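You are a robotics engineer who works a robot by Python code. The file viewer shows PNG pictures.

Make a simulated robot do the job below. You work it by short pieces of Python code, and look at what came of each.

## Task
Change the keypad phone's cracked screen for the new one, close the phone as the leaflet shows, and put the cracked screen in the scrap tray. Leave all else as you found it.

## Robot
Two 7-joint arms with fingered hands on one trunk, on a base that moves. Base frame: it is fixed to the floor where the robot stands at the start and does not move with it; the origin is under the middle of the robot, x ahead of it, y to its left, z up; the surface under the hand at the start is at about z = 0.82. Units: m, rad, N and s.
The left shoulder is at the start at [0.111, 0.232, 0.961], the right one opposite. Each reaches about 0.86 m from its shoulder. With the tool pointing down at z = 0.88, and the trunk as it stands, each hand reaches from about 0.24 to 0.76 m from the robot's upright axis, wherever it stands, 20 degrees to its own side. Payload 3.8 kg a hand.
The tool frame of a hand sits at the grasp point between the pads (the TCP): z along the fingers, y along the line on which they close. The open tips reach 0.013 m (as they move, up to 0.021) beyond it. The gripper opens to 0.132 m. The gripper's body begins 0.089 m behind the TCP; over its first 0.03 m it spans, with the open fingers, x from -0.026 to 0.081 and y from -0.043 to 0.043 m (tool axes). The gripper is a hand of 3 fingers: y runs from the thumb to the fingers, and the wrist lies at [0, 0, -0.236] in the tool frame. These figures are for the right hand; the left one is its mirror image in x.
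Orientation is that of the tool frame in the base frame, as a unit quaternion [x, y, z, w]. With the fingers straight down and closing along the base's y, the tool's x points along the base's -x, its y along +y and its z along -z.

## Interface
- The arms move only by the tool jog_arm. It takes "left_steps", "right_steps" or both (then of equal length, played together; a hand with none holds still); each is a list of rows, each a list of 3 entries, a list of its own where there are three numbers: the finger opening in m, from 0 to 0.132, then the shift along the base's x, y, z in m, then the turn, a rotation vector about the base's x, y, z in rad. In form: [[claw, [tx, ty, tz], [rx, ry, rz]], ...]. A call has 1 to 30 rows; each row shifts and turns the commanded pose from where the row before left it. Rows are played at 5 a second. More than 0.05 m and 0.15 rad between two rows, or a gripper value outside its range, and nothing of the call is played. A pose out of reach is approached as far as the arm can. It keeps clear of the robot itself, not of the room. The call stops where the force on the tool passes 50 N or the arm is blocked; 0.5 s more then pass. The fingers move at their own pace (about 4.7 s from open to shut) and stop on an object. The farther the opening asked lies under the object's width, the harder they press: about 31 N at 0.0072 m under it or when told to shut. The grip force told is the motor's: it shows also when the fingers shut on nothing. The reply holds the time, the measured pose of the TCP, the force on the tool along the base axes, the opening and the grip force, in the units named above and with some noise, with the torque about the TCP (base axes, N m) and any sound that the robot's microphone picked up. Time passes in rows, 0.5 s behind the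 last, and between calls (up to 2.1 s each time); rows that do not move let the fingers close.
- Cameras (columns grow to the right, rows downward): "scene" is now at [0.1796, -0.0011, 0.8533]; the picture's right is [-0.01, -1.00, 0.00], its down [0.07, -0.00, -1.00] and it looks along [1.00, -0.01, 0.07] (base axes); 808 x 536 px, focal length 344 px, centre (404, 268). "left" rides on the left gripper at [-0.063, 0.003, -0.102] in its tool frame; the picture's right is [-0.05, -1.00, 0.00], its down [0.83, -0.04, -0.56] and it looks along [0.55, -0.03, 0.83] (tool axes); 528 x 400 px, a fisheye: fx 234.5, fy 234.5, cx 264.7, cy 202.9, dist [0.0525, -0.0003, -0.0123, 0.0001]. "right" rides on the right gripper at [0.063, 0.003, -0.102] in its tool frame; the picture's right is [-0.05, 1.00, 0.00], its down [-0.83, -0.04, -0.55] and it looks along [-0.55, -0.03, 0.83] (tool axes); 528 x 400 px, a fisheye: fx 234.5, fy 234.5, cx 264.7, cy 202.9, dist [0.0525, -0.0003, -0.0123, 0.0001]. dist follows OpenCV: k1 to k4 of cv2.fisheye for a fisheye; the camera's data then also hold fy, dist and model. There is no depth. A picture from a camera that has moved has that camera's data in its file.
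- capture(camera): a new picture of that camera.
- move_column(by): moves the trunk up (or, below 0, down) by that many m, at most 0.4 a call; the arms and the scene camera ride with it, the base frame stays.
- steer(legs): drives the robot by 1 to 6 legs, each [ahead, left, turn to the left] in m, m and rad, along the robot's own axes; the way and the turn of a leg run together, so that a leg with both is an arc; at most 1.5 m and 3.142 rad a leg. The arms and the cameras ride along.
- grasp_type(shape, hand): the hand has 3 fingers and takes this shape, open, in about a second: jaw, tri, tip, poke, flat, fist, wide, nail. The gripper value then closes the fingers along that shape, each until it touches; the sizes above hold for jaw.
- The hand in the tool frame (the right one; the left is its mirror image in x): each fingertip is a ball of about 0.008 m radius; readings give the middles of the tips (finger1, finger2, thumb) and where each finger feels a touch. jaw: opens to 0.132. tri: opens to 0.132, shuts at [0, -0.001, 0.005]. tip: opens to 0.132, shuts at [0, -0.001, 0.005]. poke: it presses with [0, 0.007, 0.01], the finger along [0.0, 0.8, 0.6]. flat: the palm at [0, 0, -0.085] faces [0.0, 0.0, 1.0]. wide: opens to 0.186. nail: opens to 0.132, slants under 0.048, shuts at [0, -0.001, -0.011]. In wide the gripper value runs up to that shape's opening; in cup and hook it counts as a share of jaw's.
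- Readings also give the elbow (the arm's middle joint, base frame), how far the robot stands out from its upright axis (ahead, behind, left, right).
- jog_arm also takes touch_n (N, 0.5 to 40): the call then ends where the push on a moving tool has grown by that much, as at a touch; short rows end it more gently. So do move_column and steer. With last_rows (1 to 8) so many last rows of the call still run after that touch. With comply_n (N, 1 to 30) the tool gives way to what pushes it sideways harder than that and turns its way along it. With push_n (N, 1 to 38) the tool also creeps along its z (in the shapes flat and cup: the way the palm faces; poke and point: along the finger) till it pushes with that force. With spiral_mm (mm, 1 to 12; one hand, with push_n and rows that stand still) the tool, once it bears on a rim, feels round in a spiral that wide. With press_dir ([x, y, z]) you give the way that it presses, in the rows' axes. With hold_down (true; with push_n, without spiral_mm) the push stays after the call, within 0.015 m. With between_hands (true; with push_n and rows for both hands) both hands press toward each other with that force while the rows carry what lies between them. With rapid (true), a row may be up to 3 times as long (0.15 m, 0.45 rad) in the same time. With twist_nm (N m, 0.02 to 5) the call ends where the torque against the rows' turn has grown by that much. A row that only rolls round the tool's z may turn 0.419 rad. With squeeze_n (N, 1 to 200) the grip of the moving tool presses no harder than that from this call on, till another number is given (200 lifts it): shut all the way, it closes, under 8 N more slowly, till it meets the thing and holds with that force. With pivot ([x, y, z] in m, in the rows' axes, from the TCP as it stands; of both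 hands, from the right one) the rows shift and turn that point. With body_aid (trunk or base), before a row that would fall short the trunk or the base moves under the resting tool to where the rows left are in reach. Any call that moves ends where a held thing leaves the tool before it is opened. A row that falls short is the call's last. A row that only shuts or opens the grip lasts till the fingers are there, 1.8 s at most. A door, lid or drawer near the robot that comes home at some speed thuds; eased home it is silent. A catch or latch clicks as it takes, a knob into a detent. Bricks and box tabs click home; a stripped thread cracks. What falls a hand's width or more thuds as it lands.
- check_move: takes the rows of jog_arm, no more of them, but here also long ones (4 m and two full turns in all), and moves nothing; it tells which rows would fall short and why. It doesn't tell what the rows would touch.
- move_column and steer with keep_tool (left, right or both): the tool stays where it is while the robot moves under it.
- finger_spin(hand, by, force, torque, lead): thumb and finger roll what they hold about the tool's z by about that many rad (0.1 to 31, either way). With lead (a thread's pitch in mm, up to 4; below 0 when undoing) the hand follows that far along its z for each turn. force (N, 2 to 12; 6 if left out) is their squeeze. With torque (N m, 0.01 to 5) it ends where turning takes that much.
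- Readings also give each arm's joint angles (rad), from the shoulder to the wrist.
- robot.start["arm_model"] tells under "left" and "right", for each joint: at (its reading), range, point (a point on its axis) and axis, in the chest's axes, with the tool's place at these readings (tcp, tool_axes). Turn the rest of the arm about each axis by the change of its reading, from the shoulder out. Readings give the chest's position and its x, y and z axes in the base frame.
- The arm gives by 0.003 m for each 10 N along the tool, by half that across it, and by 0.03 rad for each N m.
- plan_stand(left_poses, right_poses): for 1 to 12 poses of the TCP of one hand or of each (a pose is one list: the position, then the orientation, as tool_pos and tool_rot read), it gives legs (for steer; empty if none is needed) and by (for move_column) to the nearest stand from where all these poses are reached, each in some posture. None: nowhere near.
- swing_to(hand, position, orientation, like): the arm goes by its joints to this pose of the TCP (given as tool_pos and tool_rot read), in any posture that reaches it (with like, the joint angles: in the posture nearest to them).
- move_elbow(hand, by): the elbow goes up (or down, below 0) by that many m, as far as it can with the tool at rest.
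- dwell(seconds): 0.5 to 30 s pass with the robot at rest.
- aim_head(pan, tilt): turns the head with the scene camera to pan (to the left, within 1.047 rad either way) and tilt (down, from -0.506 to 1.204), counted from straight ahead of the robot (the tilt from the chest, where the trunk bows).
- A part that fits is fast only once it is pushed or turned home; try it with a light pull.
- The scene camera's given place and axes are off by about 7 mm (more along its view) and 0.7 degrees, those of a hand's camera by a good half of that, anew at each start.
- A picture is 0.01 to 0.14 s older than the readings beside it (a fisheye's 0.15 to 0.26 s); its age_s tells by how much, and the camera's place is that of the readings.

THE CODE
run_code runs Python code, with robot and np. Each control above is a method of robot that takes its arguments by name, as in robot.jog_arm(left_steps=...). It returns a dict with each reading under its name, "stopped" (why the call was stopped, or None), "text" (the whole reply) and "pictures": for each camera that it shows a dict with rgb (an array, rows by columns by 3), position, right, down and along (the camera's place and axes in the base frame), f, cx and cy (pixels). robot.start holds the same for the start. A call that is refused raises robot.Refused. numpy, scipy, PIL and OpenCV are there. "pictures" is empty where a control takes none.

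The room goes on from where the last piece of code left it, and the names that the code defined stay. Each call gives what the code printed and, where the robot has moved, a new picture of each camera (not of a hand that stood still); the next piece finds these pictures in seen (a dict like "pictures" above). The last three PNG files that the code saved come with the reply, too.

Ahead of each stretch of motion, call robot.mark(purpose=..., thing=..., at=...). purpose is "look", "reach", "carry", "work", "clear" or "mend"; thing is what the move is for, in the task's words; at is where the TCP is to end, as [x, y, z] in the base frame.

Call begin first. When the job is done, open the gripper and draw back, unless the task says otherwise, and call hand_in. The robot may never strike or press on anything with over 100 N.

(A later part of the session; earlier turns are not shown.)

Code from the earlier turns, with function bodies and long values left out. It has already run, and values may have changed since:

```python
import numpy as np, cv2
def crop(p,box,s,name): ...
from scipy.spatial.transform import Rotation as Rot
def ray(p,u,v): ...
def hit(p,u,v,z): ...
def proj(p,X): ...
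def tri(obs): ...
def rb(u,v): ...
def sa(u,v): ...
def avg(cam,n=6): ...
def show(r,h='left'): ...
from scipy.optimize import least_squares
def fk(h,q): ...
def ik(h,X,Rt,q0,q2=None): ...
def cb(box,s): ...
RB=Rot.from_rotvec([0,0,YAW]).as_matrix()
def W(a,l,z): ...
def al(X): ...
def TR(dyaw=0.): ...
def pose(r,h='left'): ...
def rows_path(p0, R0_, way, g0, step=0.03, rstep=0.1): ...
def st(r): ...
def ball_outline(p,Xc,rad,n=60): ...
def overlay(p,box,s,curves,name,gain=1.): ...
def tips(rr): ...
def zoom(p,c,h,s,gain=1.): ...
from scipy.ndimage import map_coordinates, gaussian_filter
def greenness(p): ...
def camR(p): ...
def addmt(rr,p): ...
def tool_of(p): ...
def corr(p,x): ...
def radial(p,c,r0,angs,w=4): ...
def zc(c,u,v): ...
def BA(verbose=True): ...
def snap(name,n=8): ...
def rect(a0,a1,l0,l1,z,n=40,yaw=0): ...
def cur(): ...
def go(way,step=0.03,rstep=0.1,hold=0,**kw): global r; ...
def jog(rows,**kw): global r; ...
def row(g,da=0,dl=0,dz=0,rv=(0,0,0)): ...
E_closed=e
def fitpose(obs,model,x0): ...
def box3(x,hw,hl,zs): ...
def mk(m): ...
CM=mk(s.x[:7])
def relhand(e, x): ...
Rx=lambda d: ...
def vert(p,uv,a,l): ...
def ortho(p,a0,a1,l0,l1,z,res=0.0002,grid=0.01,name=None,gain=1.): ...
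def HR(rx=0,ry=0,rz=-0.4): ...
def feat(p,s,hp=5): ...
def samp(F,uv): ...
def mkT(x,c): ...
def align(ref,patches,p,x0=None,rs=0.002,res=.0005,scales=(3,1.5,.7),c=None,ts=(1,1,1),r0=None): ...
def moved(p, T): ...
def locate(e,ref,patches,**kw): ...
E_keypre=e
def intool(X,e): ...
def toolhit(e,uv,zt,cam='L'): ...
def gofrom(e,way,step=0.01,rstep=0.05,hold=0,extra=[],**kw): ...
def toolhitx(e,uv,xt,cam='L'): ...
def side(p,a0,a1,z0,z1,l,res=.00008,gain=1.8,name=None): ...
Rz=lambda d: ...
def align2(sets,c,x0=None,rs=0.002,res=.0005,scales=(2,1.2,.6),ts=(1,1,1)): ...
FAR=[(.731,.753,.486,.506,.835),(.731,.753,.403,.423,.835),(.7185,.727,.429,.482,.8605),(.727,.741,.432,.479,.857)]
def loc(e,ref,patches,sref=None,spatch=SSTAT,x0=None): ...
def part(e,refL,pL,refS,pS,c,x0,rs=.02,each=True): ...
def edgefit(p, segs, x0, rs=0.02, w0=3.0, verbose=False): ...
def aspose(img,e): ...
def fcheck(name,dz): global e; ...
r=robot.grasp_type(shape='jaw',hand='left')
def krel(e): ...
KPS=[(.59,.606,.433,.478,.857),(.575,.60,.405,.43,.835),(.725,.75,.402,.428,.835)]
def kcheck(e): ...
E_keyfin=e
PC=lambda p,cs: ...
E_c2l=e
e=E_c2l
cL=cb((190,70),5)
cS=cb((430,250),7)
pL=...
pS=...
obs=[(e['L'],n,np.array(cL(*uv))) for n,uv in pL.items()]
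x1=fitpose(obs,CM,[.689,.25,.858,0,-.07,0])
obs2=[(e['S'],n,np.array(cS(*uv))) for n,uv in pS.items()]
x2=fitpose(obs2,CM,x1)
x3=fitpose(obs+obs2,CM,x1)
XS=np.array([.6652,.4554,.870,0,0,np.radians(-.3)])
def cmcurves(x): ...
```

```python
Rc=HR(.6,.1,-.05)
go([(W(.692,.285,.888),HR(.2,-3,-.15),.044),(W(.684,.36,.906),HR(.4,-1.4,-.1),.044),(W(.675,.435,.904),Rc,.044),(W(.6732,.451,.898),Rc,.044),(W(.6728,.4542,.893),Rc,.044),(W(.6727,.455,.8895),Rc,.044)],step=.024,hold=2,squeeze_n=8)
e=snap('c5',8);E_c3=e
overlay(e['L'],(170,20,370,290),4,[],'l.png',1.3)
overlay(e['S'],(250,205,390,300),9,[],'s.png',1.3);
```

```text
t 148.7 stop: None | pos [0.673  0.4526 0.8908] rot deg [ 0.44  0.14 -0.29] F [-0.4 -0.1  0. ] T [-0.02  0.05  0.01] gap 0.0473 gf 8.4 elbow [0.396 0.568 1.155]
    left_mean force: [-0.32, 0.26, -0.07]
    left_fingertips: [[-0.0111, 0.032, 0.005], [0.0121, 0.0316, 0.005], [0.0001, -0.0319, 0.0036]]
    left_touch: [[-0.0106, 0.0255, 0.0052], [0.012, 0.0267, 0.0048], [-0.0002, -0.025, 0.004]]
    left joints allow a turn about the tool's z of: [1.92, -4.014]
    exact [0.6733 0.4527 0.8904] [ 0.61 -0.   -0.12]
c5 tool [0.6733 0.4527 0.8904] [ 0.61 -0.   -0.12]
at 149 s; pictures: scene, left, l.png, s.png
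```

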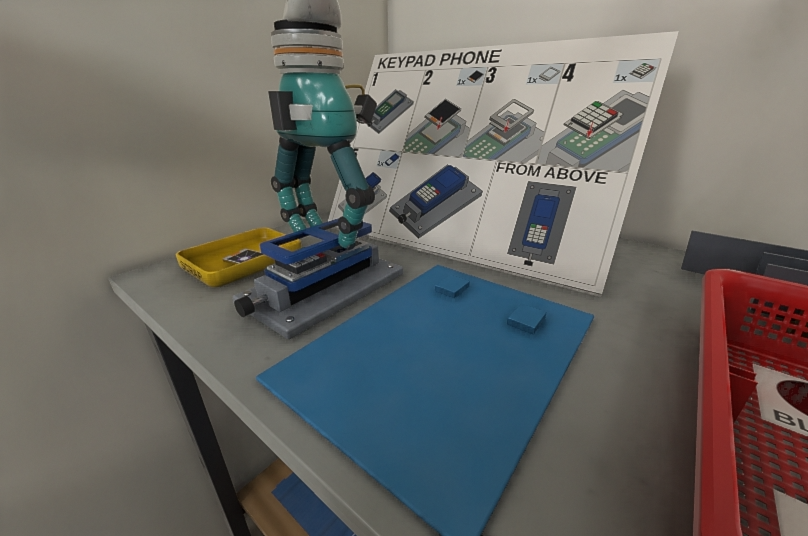

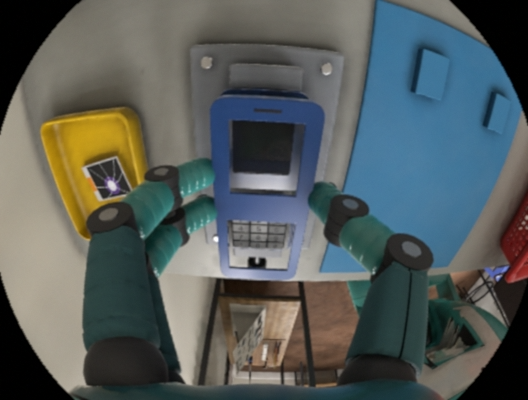

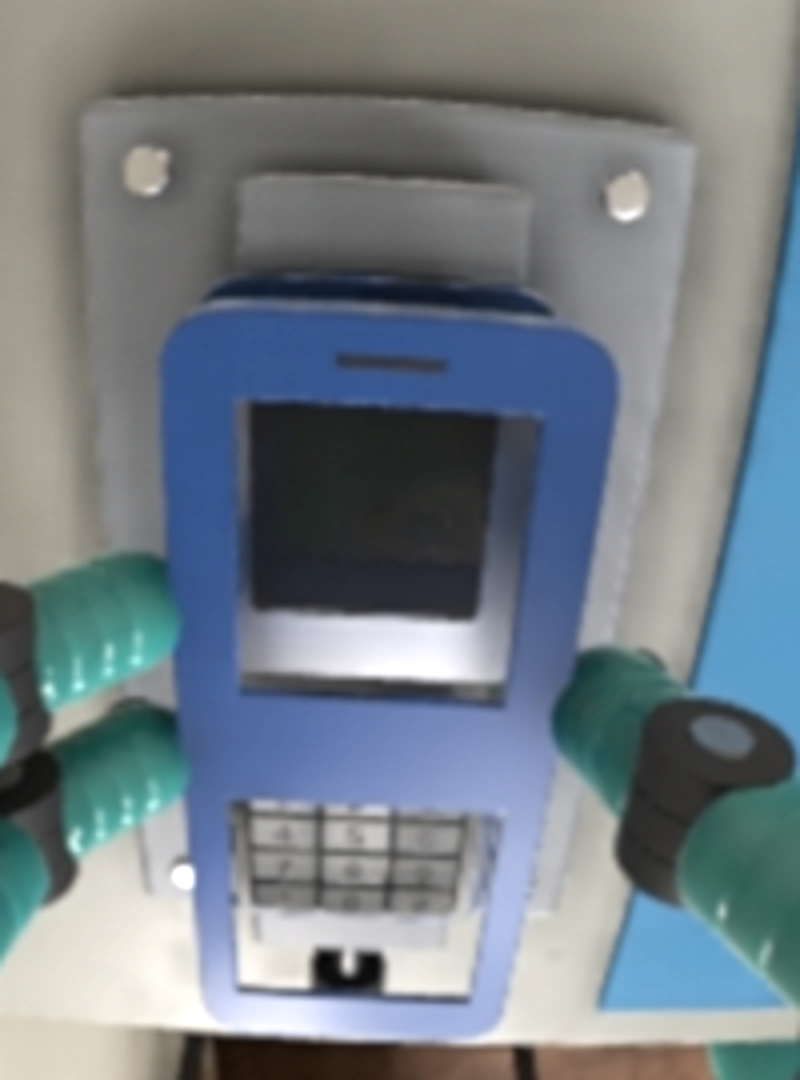

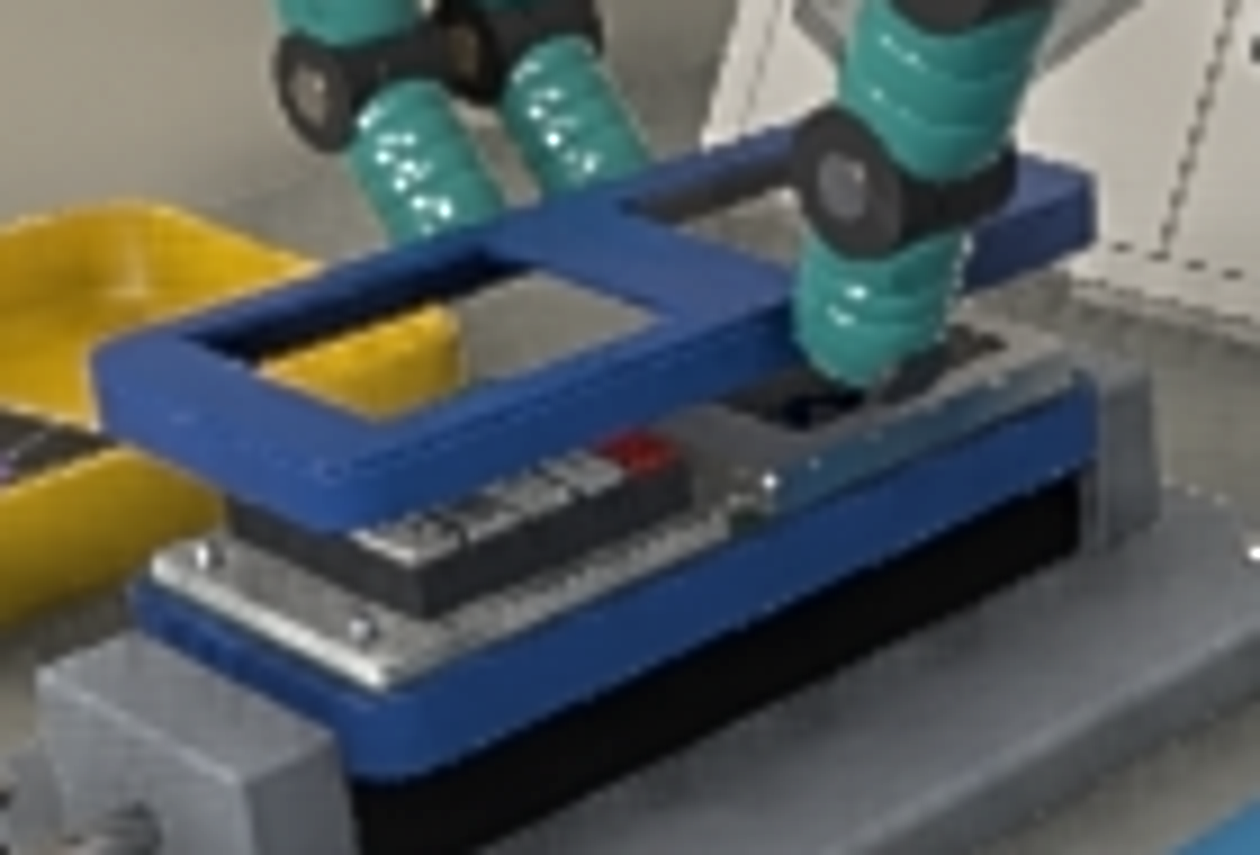

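```python
FARC=[FAR[0],FAR[1],(.729,.742,.432,.479,.857)]
def blue(p):
    I=p['rgb'].astype(float);return gaussian_filter(I[...,2]-I[...,1],.5)
# (P0,P1,direction toward the blue) in cover axes
SEG_L=[((.014,.01694,0),(.045,.01694,0),(0,1,0)),((.014,-.01694,0),(.045,-.01694,0),(0,-1,0)),
((.04797,-.014,0),(.04797,.014,0),(1,0,0)),((.01015,-.014,0),(.01015,.014,0),(-1,0,0)),
((-.00749,-.016,0),(-.00749,.016,0),(1,0,0)),((-.040,.01928,0),(-.011,.01928,0),(0,1,0)),((-.040,-.01928,0),(-.011,-.01928,0),(0,-1,0)),
((.032,.0252,-.001),(.049,.0252,-.001),(0,-1,0)),((.022,-.0252,-.001),(.049,-.0252,-.001),(0,1,0)),
((-.048,.0252,-.001),(-.017,.0252,-.001),(0,-1,0)),((-.048,-.0252,-.001),(-.006,-.0252,-.001),(0,1,0)),
((-.0578,-.016,-.0004),(-.0578,.016,-.0004),(1,0,0))]
def edges(p,segs,x,w=2.5):
    Y=blue(p);out=[]
    pr=lambda Q:proj(p,(Rot.from_rotvec(x[3:]).apply(Q)+x[:3])@RB.T)
    for a,b,d in segs:
        a,b,d=map(np.array,(a,b,d));P_=np.linspace(a,b,max(4,int(np.linalg.norm(a-b)/.001)));uv=pr(P_)
        t=pr(P_+(b-a)*1e-3)-uv;n=np.c_[t[:,1],-t[:,0]];n/=np.linalg.norm(n,axis=1)[:,None];n*=np.sign(((pr(P_+d*1e-4)-uv)*n).sum(1))[:,None]
        s=np.arange(-w,w+.01,.05);q=uv[:,None]+s[None,:,None]*n[:,None]
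        g=np.gradient(map_coordinates(Y,[q[...,1],q[...,0]],order=3),axis=1);g=gaussian_filter(g,(2,2));i=g.argmax(1)
        out.append((P_,uv+s[i][:,None]*n,n,s[i],(i>0)&(i<len(s)-1)))
    return out
def cfit(sets,x0,rs=(.02,.02,.02),v=True):
    x=np.array(x0,float);xp=x.copy()
    for w in(3,2.5,2):
        E=[(p,edges(p,segs,x,w),bias) for p,segs,bias in sets]
        def res(x):
            return [(((proj(p,(Rot.from_rotvec(x[3:]).apply(P_)+x[:3])@RB.T)-Ee)*n).sum(1)+b)[ok] for p,ed,bias in E for (P_,Ee,n,s,ok),b in zip(ed,bias)]
        sol=least_squares(lambda x:np.concatenate([q/.3/3 for q in res(x)]+[(x[3:]-xp[3:])/np.array(rs)]),x,x_scale=1e-3,loss='soft_l1');x=sol.x
    if v: print('   cover offset mm',((x-XS)[:3]*1000).round(2),'deg',np.degrees((x-XS)[3:]).round(2),'res',np.round([q.mean() if len(q) else np.nan for q in res(x)],1))
    return x
bL=[np.median(q[3]) for q in edges(E_closed['L'],SEG_L,XS)];print(np.round(bL,2))
e=E_c3
loc(e,E_keyfin['Lt'],FARC+[(.672,.69,.438,.472,.8665)],E_keypre['S'],KPS)
loc(e,E_closed['L'],FARC,E_closed['S'],KPS)
x0=np.r_[e['tt']+[-.0075,.0005,0],np.radians([-.4,0,-.3])]
xx=cfit([(e['Lt'],SEG_L,bL)],x0)
overlay(e['Lt'],(170,20,370,290),4,PC(e['Lt'],cmcurves(xx)+box3(xx,.0252,.0582,[0])),'l.png',1.3)
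overlay(e['St'],(250,205,390,300),9,PC(e['St'],cmcurves(xx)+box3(xx,.0252,.0582,[0])),'s.png',1.3);
```

```text
[-0.45 -0.45 -0.25 -0.23 -0.13 -0.45 -0.95 -0.7  -0.6  -0.6  -0.35 -0.78]
c5 true tool [0.6732 0.4534 0.89  ] [ 0.61 -0.01 -0.12] [0.72 0.78 0.74 0.95] [ 0.  -0.7  0.4]
  scene shift [0.12 0.28 0.05] [0.98 0.92 0.84]
c5 true tool [0.6728 0.4534 0.8896] [ 0.61 -0.01 -0.12] [0.93 0.93 0.93] [ 0.5 -0.7  0.8]
  scene shift [ 0.12  0.05 -0.03] [0.96 0.89 0.85]
   cover offset mm [-0.51 -1.33 19.67] deg [-0.3   0.51 -0.15] res [-0.2 -0.4  0.4  0.3 -0.3 -0.3 -0.6  0.  -0.2 -0.  -0.1  0.1]
at 149 s; pictures: l.png, s.png
```

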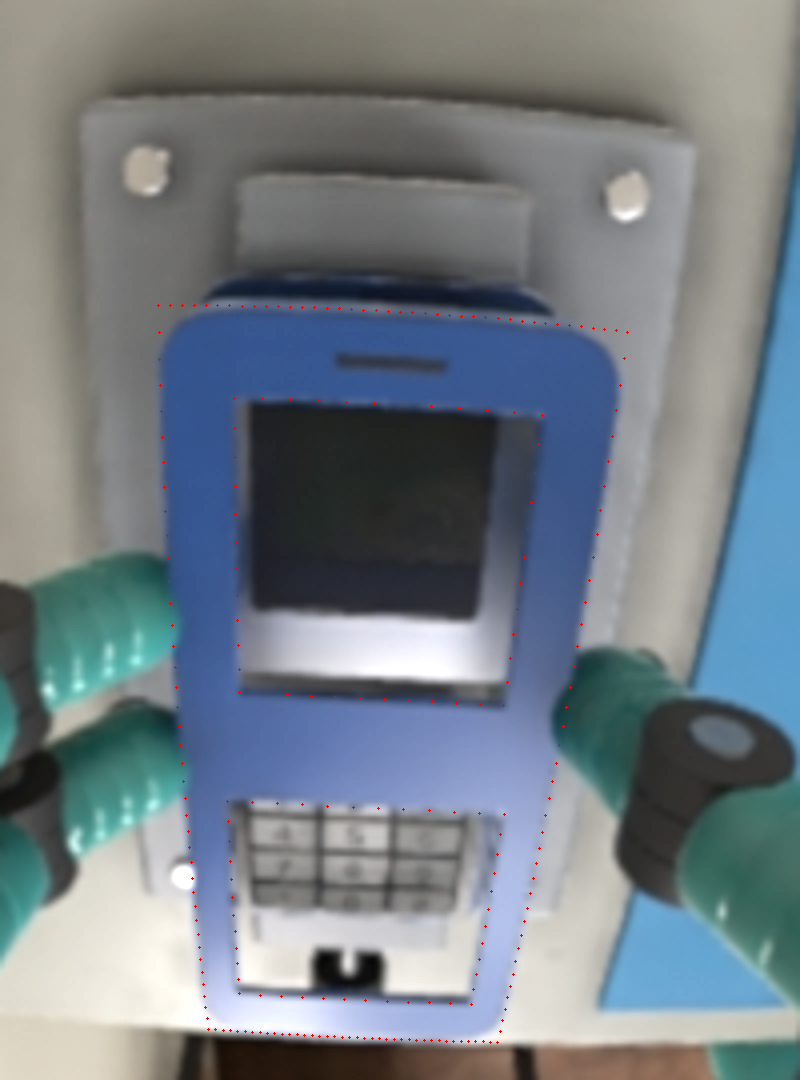

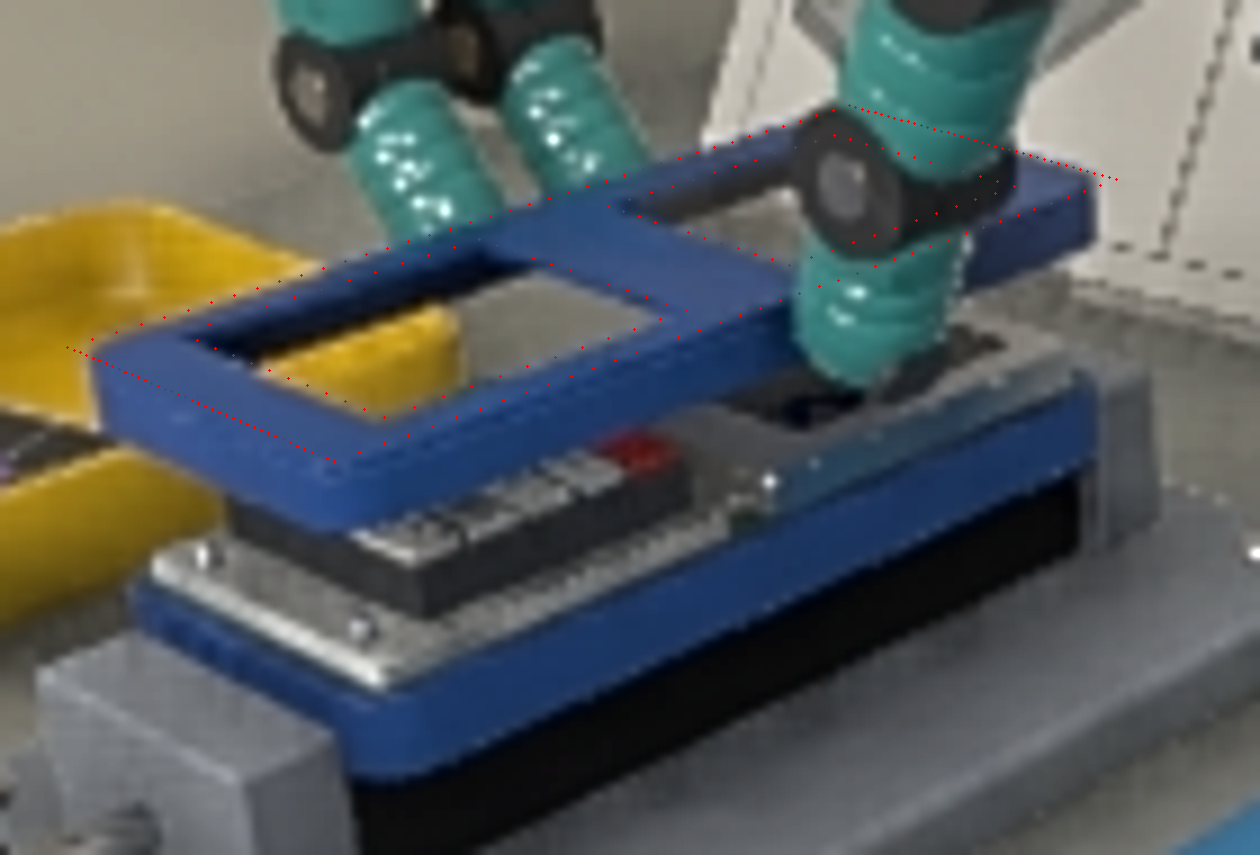

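```python
SEG_S=[((-.052,.0248,-.0002),(-.040,.0248,-.0002),(0,0,-1)),((.030,.0248,-.0002),(.042,.0248,-.0002),(0,0,-1)),
((.0578,-.018,-.0002),(.0578,-.010,-.0002),(0,0,-1)),
((-.0555,.0238,-.002),(-.0555,.0238,-.007),(1,-1,0)),((.0545,-.0245,-.002),(.0545,-.0245,-.007),(-1,1,0)),
((.01015,-.010,0),(.01015,.012,0),(-1,0,0)),((-.04804,-.015,0),(-.04804,.012,0),(-1,0,0)),((-.044,-.01928,0),(-.012,-.01928,0),(0,-1,0))]
bS=[np.median(q[3]) for q in edges(E_closed['S'],SEG_S,XS)];print(np.round(bS,2))
xx=cfit([(e['Lt'],SEG_L,bL),(e['St'],SEG_S,bS)],x0)
xs_=cfit([(e['St'],SEG_S,bS)],xx,rs=(.01,.01,.005))
im=overlay(e['St'],(250,205,390,300),9,[q[1] for q in edges(e['St'],SEG_S,xx)]+PC(e['St'],box3(xx,.0252,.0582,[-.0085])),'s.png',1.3)
im=overlay(E_closed['S'],(250,205,390,300),9,[q[1] for q in edges(E_closed['S'],SEG_S,XS)]+PC(E_closed['S'],box3(XS,.0252,.0582,[-.0085])),'r.png',1.3)
```

```text
[-0.3  -0.33  0.05 -1.85 -0.1   0.45  0.35 -0.05]
   cover offset mm [-0.5  -1.36 19.67] deg [-0.02  0.37 -0.13] res [-0.2 -0.3  0.3  0.3 -0.3 -0.4 -0.6 -0.1 -0.2  0.  -0.1  0.3 -0.1 -0.1  0.2 -0.2 -0.3  0.3 -0.2 -0.2]
   cover offset mm [-0.48 -1.61 19.73] deg [ 0.01  0.17 -0.1 ] res [ 0.1 -0.1 -0.  -0.  -0.4  0.3 -0.1 -0.1]
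at 149 s; pictures: s.png, r.png
```

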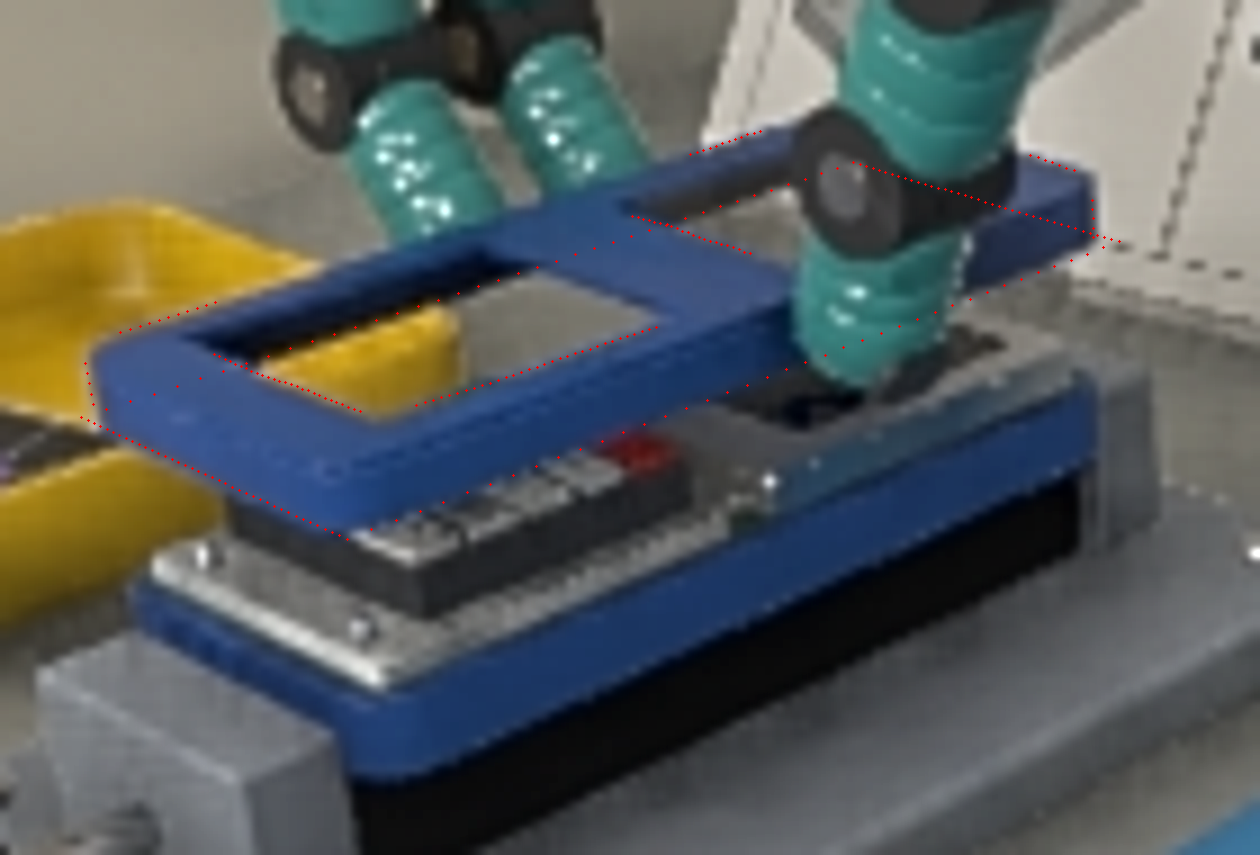

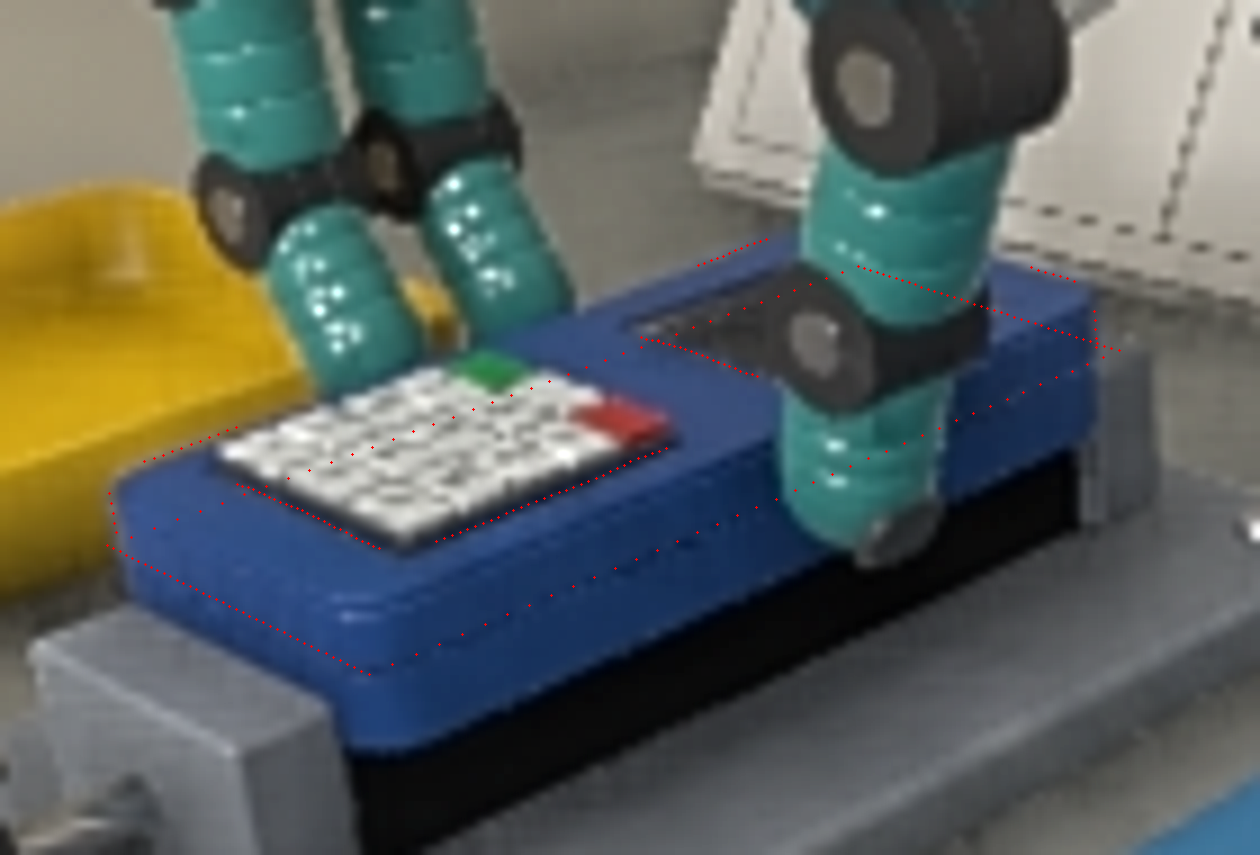

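```python
def ccheck(e,dz=None):
    loc(e,E_closed['L'],FARC,E_closed['S'],KPS)
    x0=np.r_[e['tt']+[-.0081,.0006,0],np.radians([0,0,-.3])]
    if dz is not None: x0=XS+[0,0,dz,0,0,0]
    cfit([(e['Lt'],SEG_L,bL)],x0,rs=(.01,.01,.02))
    xx=cfit([(e['Lt'],SEG_L,bL),(e['St'],SEG_S,bS)],x0)
    cfit([(e['St'],SEG_S,bS)],xx,rs=(.01,.01,.005))
    overlay(e['Lt'],(170,20,370,290),4,[],'l.png',1.3);overlay(e['St'],(250,205,390,300),9,[],'s.png',1.3)
    return xx
rv=np.radians([0,-.25,.14])/2
jog([row(.044,.0002,.0007,-.003,rv),row(.044,.0002,.0006,-.003,rv),row(.044,0,0,-.003),row(.044,0,0,-.002),row(.044,0,0,-.0012),row(.044,0,0,-.0006)],touch_n=2.5,squeeze_n=8)
e=snap('c6',8);xx=ccheck(e)
```

```text
t 150.1 stop: None | pos [0.6735 0.4538 0.8774] rot deg [ 0.62 -0.04  0.32] F [-1.   0.  -0.1] T [0.02 0.02 0.  ] gap 0.0473 gf 7.3 elbow [0.4   0.571 1.147]
    left_fingertips: [[-0.0111, 0.032, 0.005], [0.0121, 0.0316, 0.005], [0.0001, -0.0319, 0.0036]]
    left_touch: [[-0.0112, 0.0252, 0.0049], [0.0126, 0.0263, 0.0056], [0.0007, -0.0249, 0.0042]]
    left joints allow a turn about the tool's z of: [1.92, -4.014]
    exact [0.6743 0.454  0.8776] [ 0.58 -0.15  0.33]
c6 tool [0.6743 0.454  0.8776] [ 0.58 -0.15  0.33]
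c6 true tool [0.6739 0.4545 0.877 ] [ 0.58 -0.17  0.33] [0.94 0.95 0.93] [ 0.4 -0.5  0.6]
  scene shift [ 0.1   0.07 -0.09] [0.97 0.88 0.85]
   cover offset mm [ 0.55 -0.22  7.13] deg [-0.18  0.1   0.28] res [-0.2 -0.2  0.1 -0.2 -0.5  0.  -0.1 -0.2 -0.1  0.1  0.   0.1]
   cover offset mm [ 0.31 -0.29  6.68] deg [0.19 0.03 0.32] res [-0.4 -0.3 -0.2 -0.3 -0.3 -0.2 -0.2  0.1  0.1  0.4  0.2  0.5 -0.4 -0.5 -0.1 -0.7  0.2  0.2 -0.4 -0.7]
   cover offset mm [ 0.51 -0.87  6.39] deg [ 0.3  -0.19  0.31] res [ 0.2 -0.2 -0.2 -0.2 -0.3  0.3 -0.1 -0. ]
at 150 s; pictures: scene, left, l.png, s.png
```

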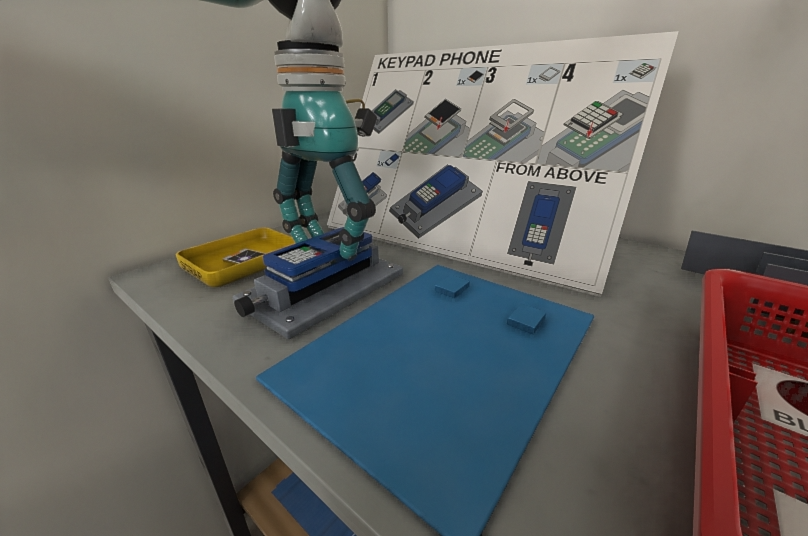

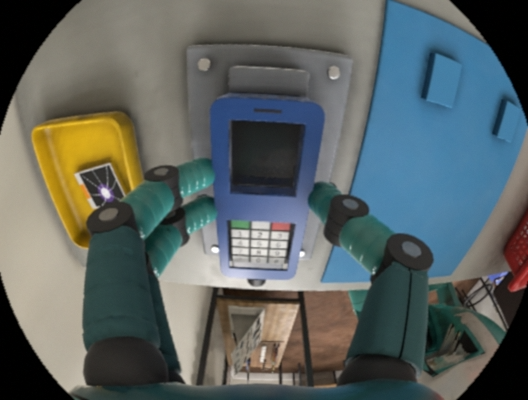

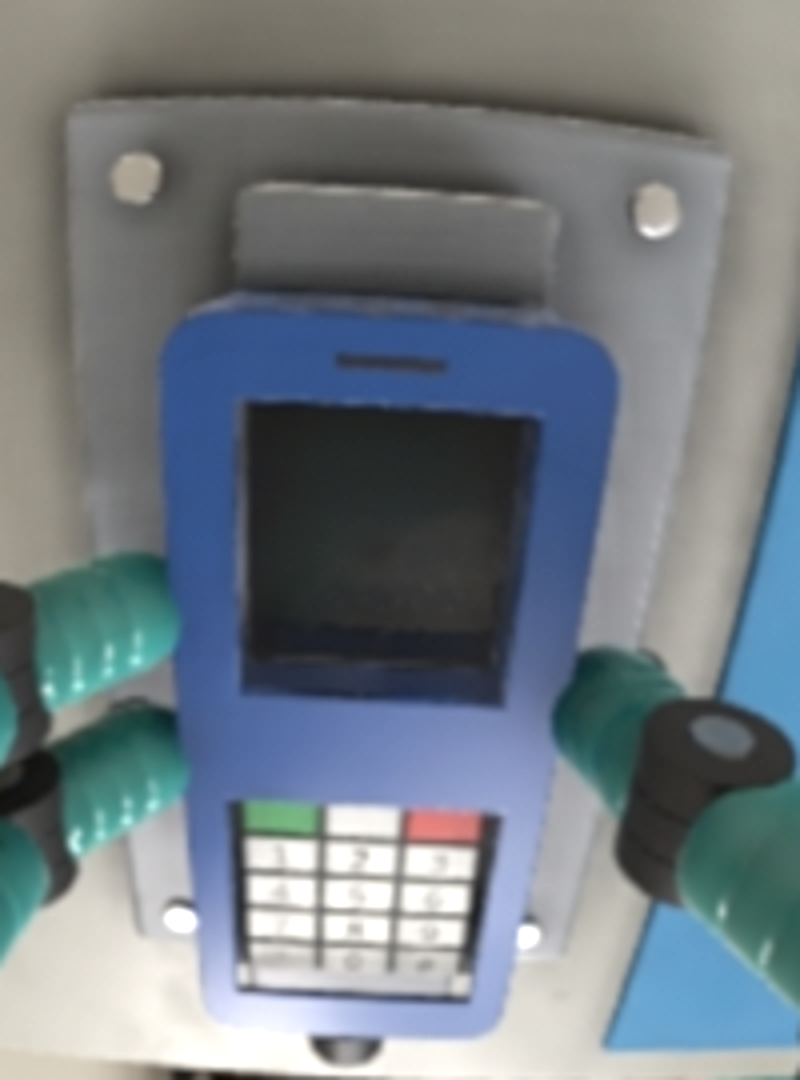

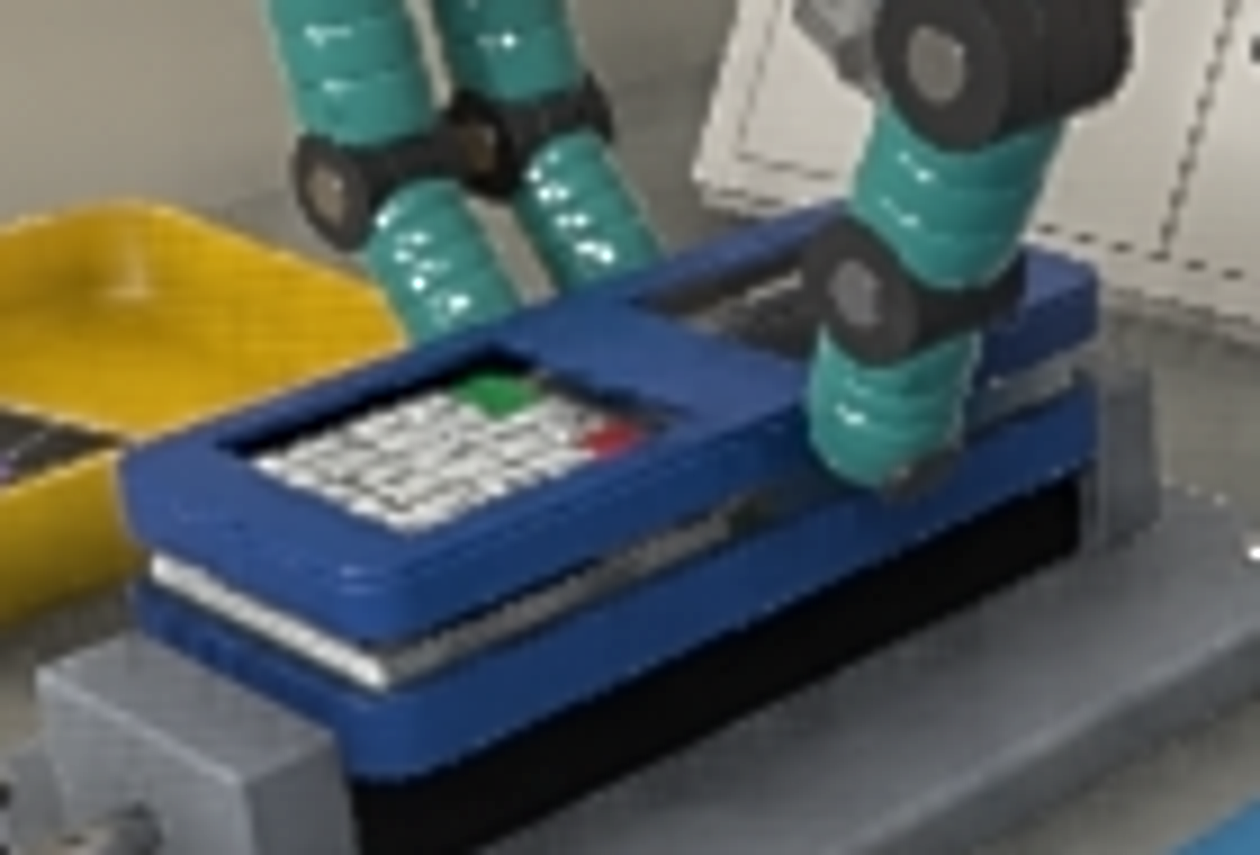

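```python
jog([row(.044,-.0005,.0003,-.0005,np.radians([0,0,-.22]))]+[row(.044,0,0,-.0007)]*10,touch_n=3,squeeze_n=8)
e=snap('c7',8);xx=ccheck(e)
```

```text
t 152.5 stop: None | pos [0.6739 0.4548 0.8713] rot deg [ 0.54 -0.19 -0.15] F [0.1 0.2 2.4] T [-0.02  0.01  0.03] gap 0.0473 gf 7.8 elbow [0.403 0.568 1.143]
    left_fingertips: [[-0.0111, 0.032, 0.005], [0.0121, 0.0316, 0.005], [0.0001, -0.0319, 0.0036]]
    left_touch: [[-0.0104, 0.0259, 0.0045], [0.0122, 0.0263, 0.0056], [0.0001, -0.0255, 0.0035]]
    left joints allow a turn about the tool's z of: [1.92, -4.014]
    exact [0.6723 0.4541 0.8706] [ 0.54 -0.02 -0.25]
c7 tool [0.6723 0.4541 0.8706] [ 0.54 -0.02 -0.25]
c7 true tool [0.673  0.4544 0.8712] [ 0.54 -0.04 -0.25] [0.94 0.96 0.94] [-0.7 -0.3 -0.5]
  scene shift [ 0.08  0.11 -0.09] [0.96 0.84 0.85]
   cover offset mm [-0.47 -0.31  1.45] deg [ 0.    0.37 -0.27] res [ 0.  -0.  -0.1 -0.3 -0.2 -0.   0.  -0.  -0.2  0.   0.1  0. ]
   cover offset mm [-0.51 -0.34  1.32] deg [ 0.09  0.32 -0.25] res [-0.  -0.  -0.1 -0.4 -0.1 -0.1  0.   0.  -0.1  0.1  0.1  0.2 -0.5 -0.4  0.2 -0.6  0.3  0.2  0.1 -0.4]
   cover offset mm [ 0.36 -0.3   0.86] deg [ 0.01  0.16 -0.23] res [ 0.  -0.1  0.1  nan -0.2  0.1 -0.  -0. ]
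at 153 s; pictures: scene, left, l.png, s.png
```

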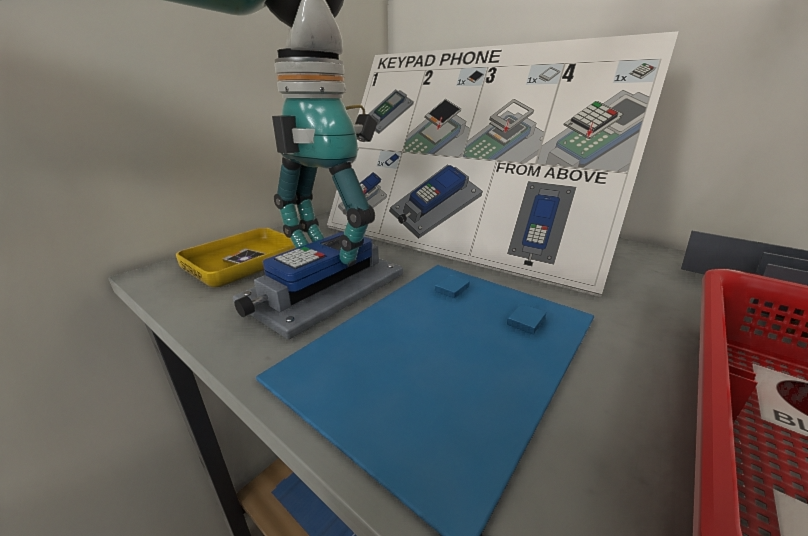

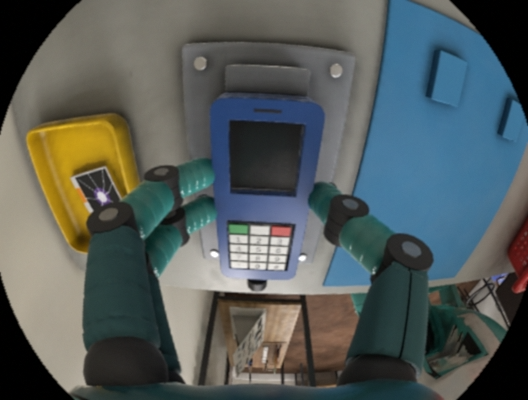

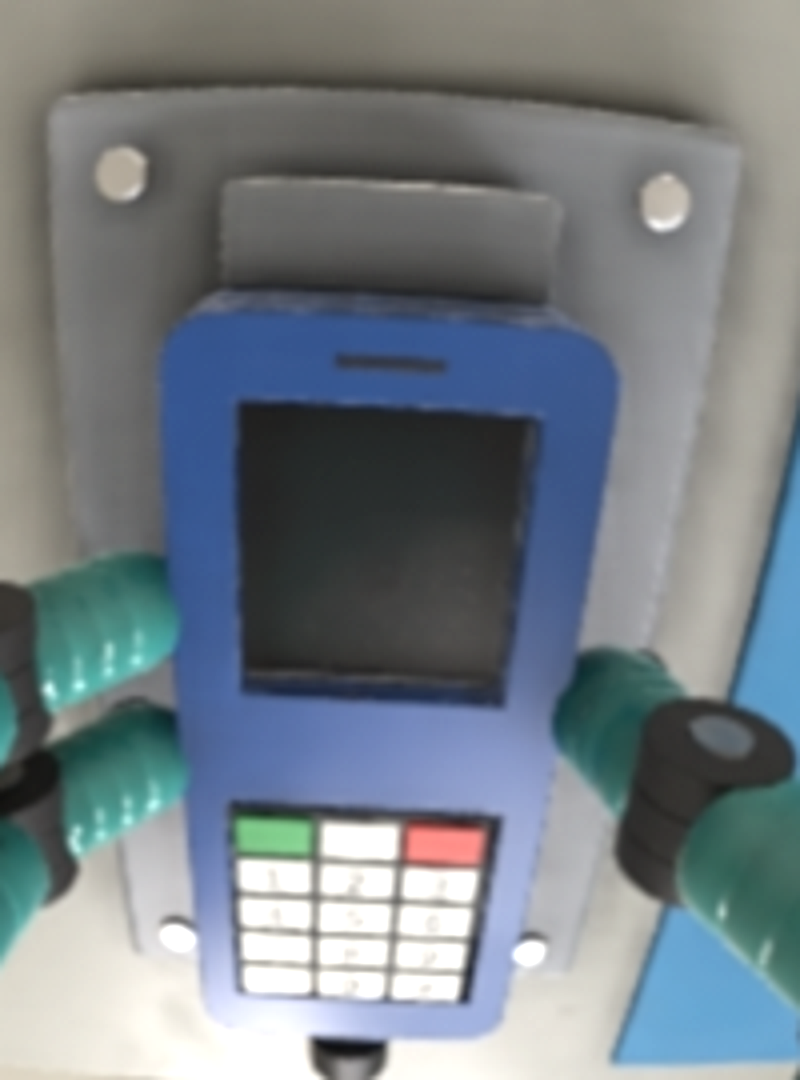

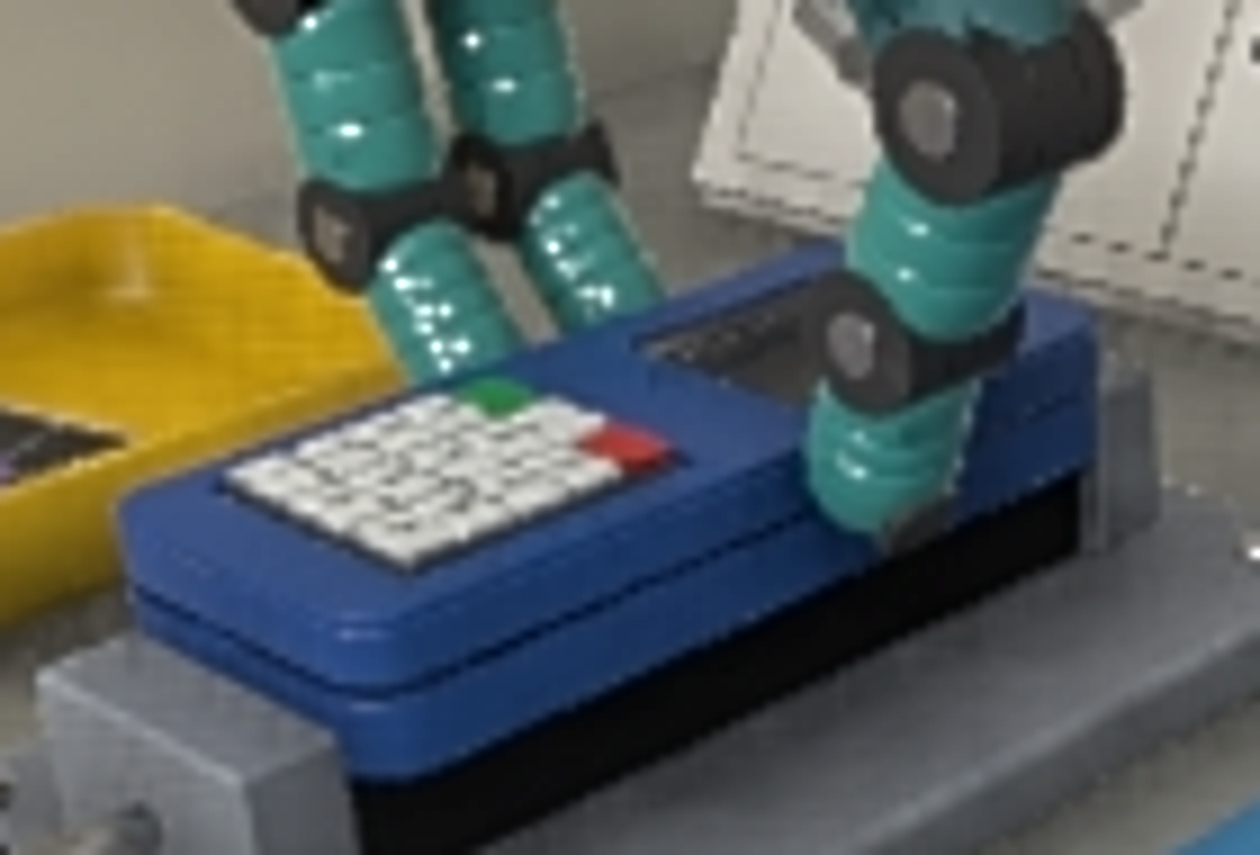

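```python
robot.mark(purpose='work',thing='front cover',at=W(.673,.4546,.870).tolist())
jog([row(.044,.0001,.0002,-.0005)]+[row(.044,0,0,-.0005)]*8,touch_n=12,squeeze_n=8)
print(r['text'][-700:])
e=snap('c8',8);xx=ccheck(e,.0005)
```

```text
t 154.5 stop: None | pos [0.6731 0.4541 0.8698] rot deg [ 0.65 -0.15 -0.4 ] F [-2.1  0.1  8.2] T [0.04 0.02 0.03] gap 0.0474 gf 7.8 elbow [0.399 0.569 1.144]
    left_fingertips: [[-0.0116, 0.0314, 0.0055], [0.0121, 0.0316, 0.005], [0.0001, -0.0319, 0.0036]]
    left_touch: [[-0.0103, 0.0256, 0.0051], [0.0119, 0.0267, 0.0045], [-0.0002, -0.0266, 0.0042]]
    left joints allow a turn about the tool's z of: [1.92, -4.014]
    heard: snap
    exact [0.6731 0.4567 0.8709] [ 0.57 -0.2  -0.27]
 [0.1, -0.1, -0.5]
right_torque: [0.01, 0.03, -0.03]
right_finger_gap: 0.1319
right_gripper_force: 0.0
right_shape: jaw
right_fingertips: [[0.0112, 0.0734, 0.0045], [-0.0121, 0.074, 0.0055], [0.0004, -0.0748, 0.0044]]
right_joint angles: [2.447, 1.096, -1.515, 1.192, -1.052, 2.005, 2.274]
right_elbow: [0.437, -0.527, 1.3675]
left joints allow a turn about the tool's z of: [1.92, -4.014]
trunk travel left (down, up): [-0.446, 0.035]
robot x, y, heading: [0.2539, -0.1053, -0.205]
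stands out: [0.616, 0.28, 0.48, 0.448]
chest position: [0.2625, -0.1078, 1.1503]
chest axes: [[0.9411, -0.1973, -0.2746], [0.2053, 0.9787, 0.0002], [0.2687, -0.0566, 0.9616]]
head pan, tilt: [0.248, 0.449]
heard: snap
c8 tool [0.6731 0.4567 0.8709] [ 0.57 -0.2  -0.27]
c8 true tool [0.6731 0.4548 0.869 ] [ 0.57 -0.22 -0.27] [0.96 0.95 0.96] [0.1 1.9 1.8]
  scene shift [ 0.1   0.02 -0.  ] [0.96 0.87 0.73]
   cover offset mm [-0.49  0.17  0.13] deg [-0.05  0.29 -0.29] res [-0.   0.   0.  -0.  -0.1  0.2 -0.1  0.1 -0.   0.1  0.   0.1]
   cover offset mm [-0.51  0.14  0.07] deg [ 0.02  0.19 -0.27] res [-0.1  0.  -0.  -0.1 -0.   0.2 -0.1  0.  -0.   0.2  0.   0.2 -0.3 -0.2  0.3 -0.4  0.4  0.2 -0.1 -0.3]
   cover offset mm [-0.73 -0.89  0.36] deg [-0.12  0.06 -0.28] res [ 0.  -0.1  0.1 -0.1 -0.1  0.1 -0.  -0. ]
at 155 s; pictures: scene, l.png, s.png
```

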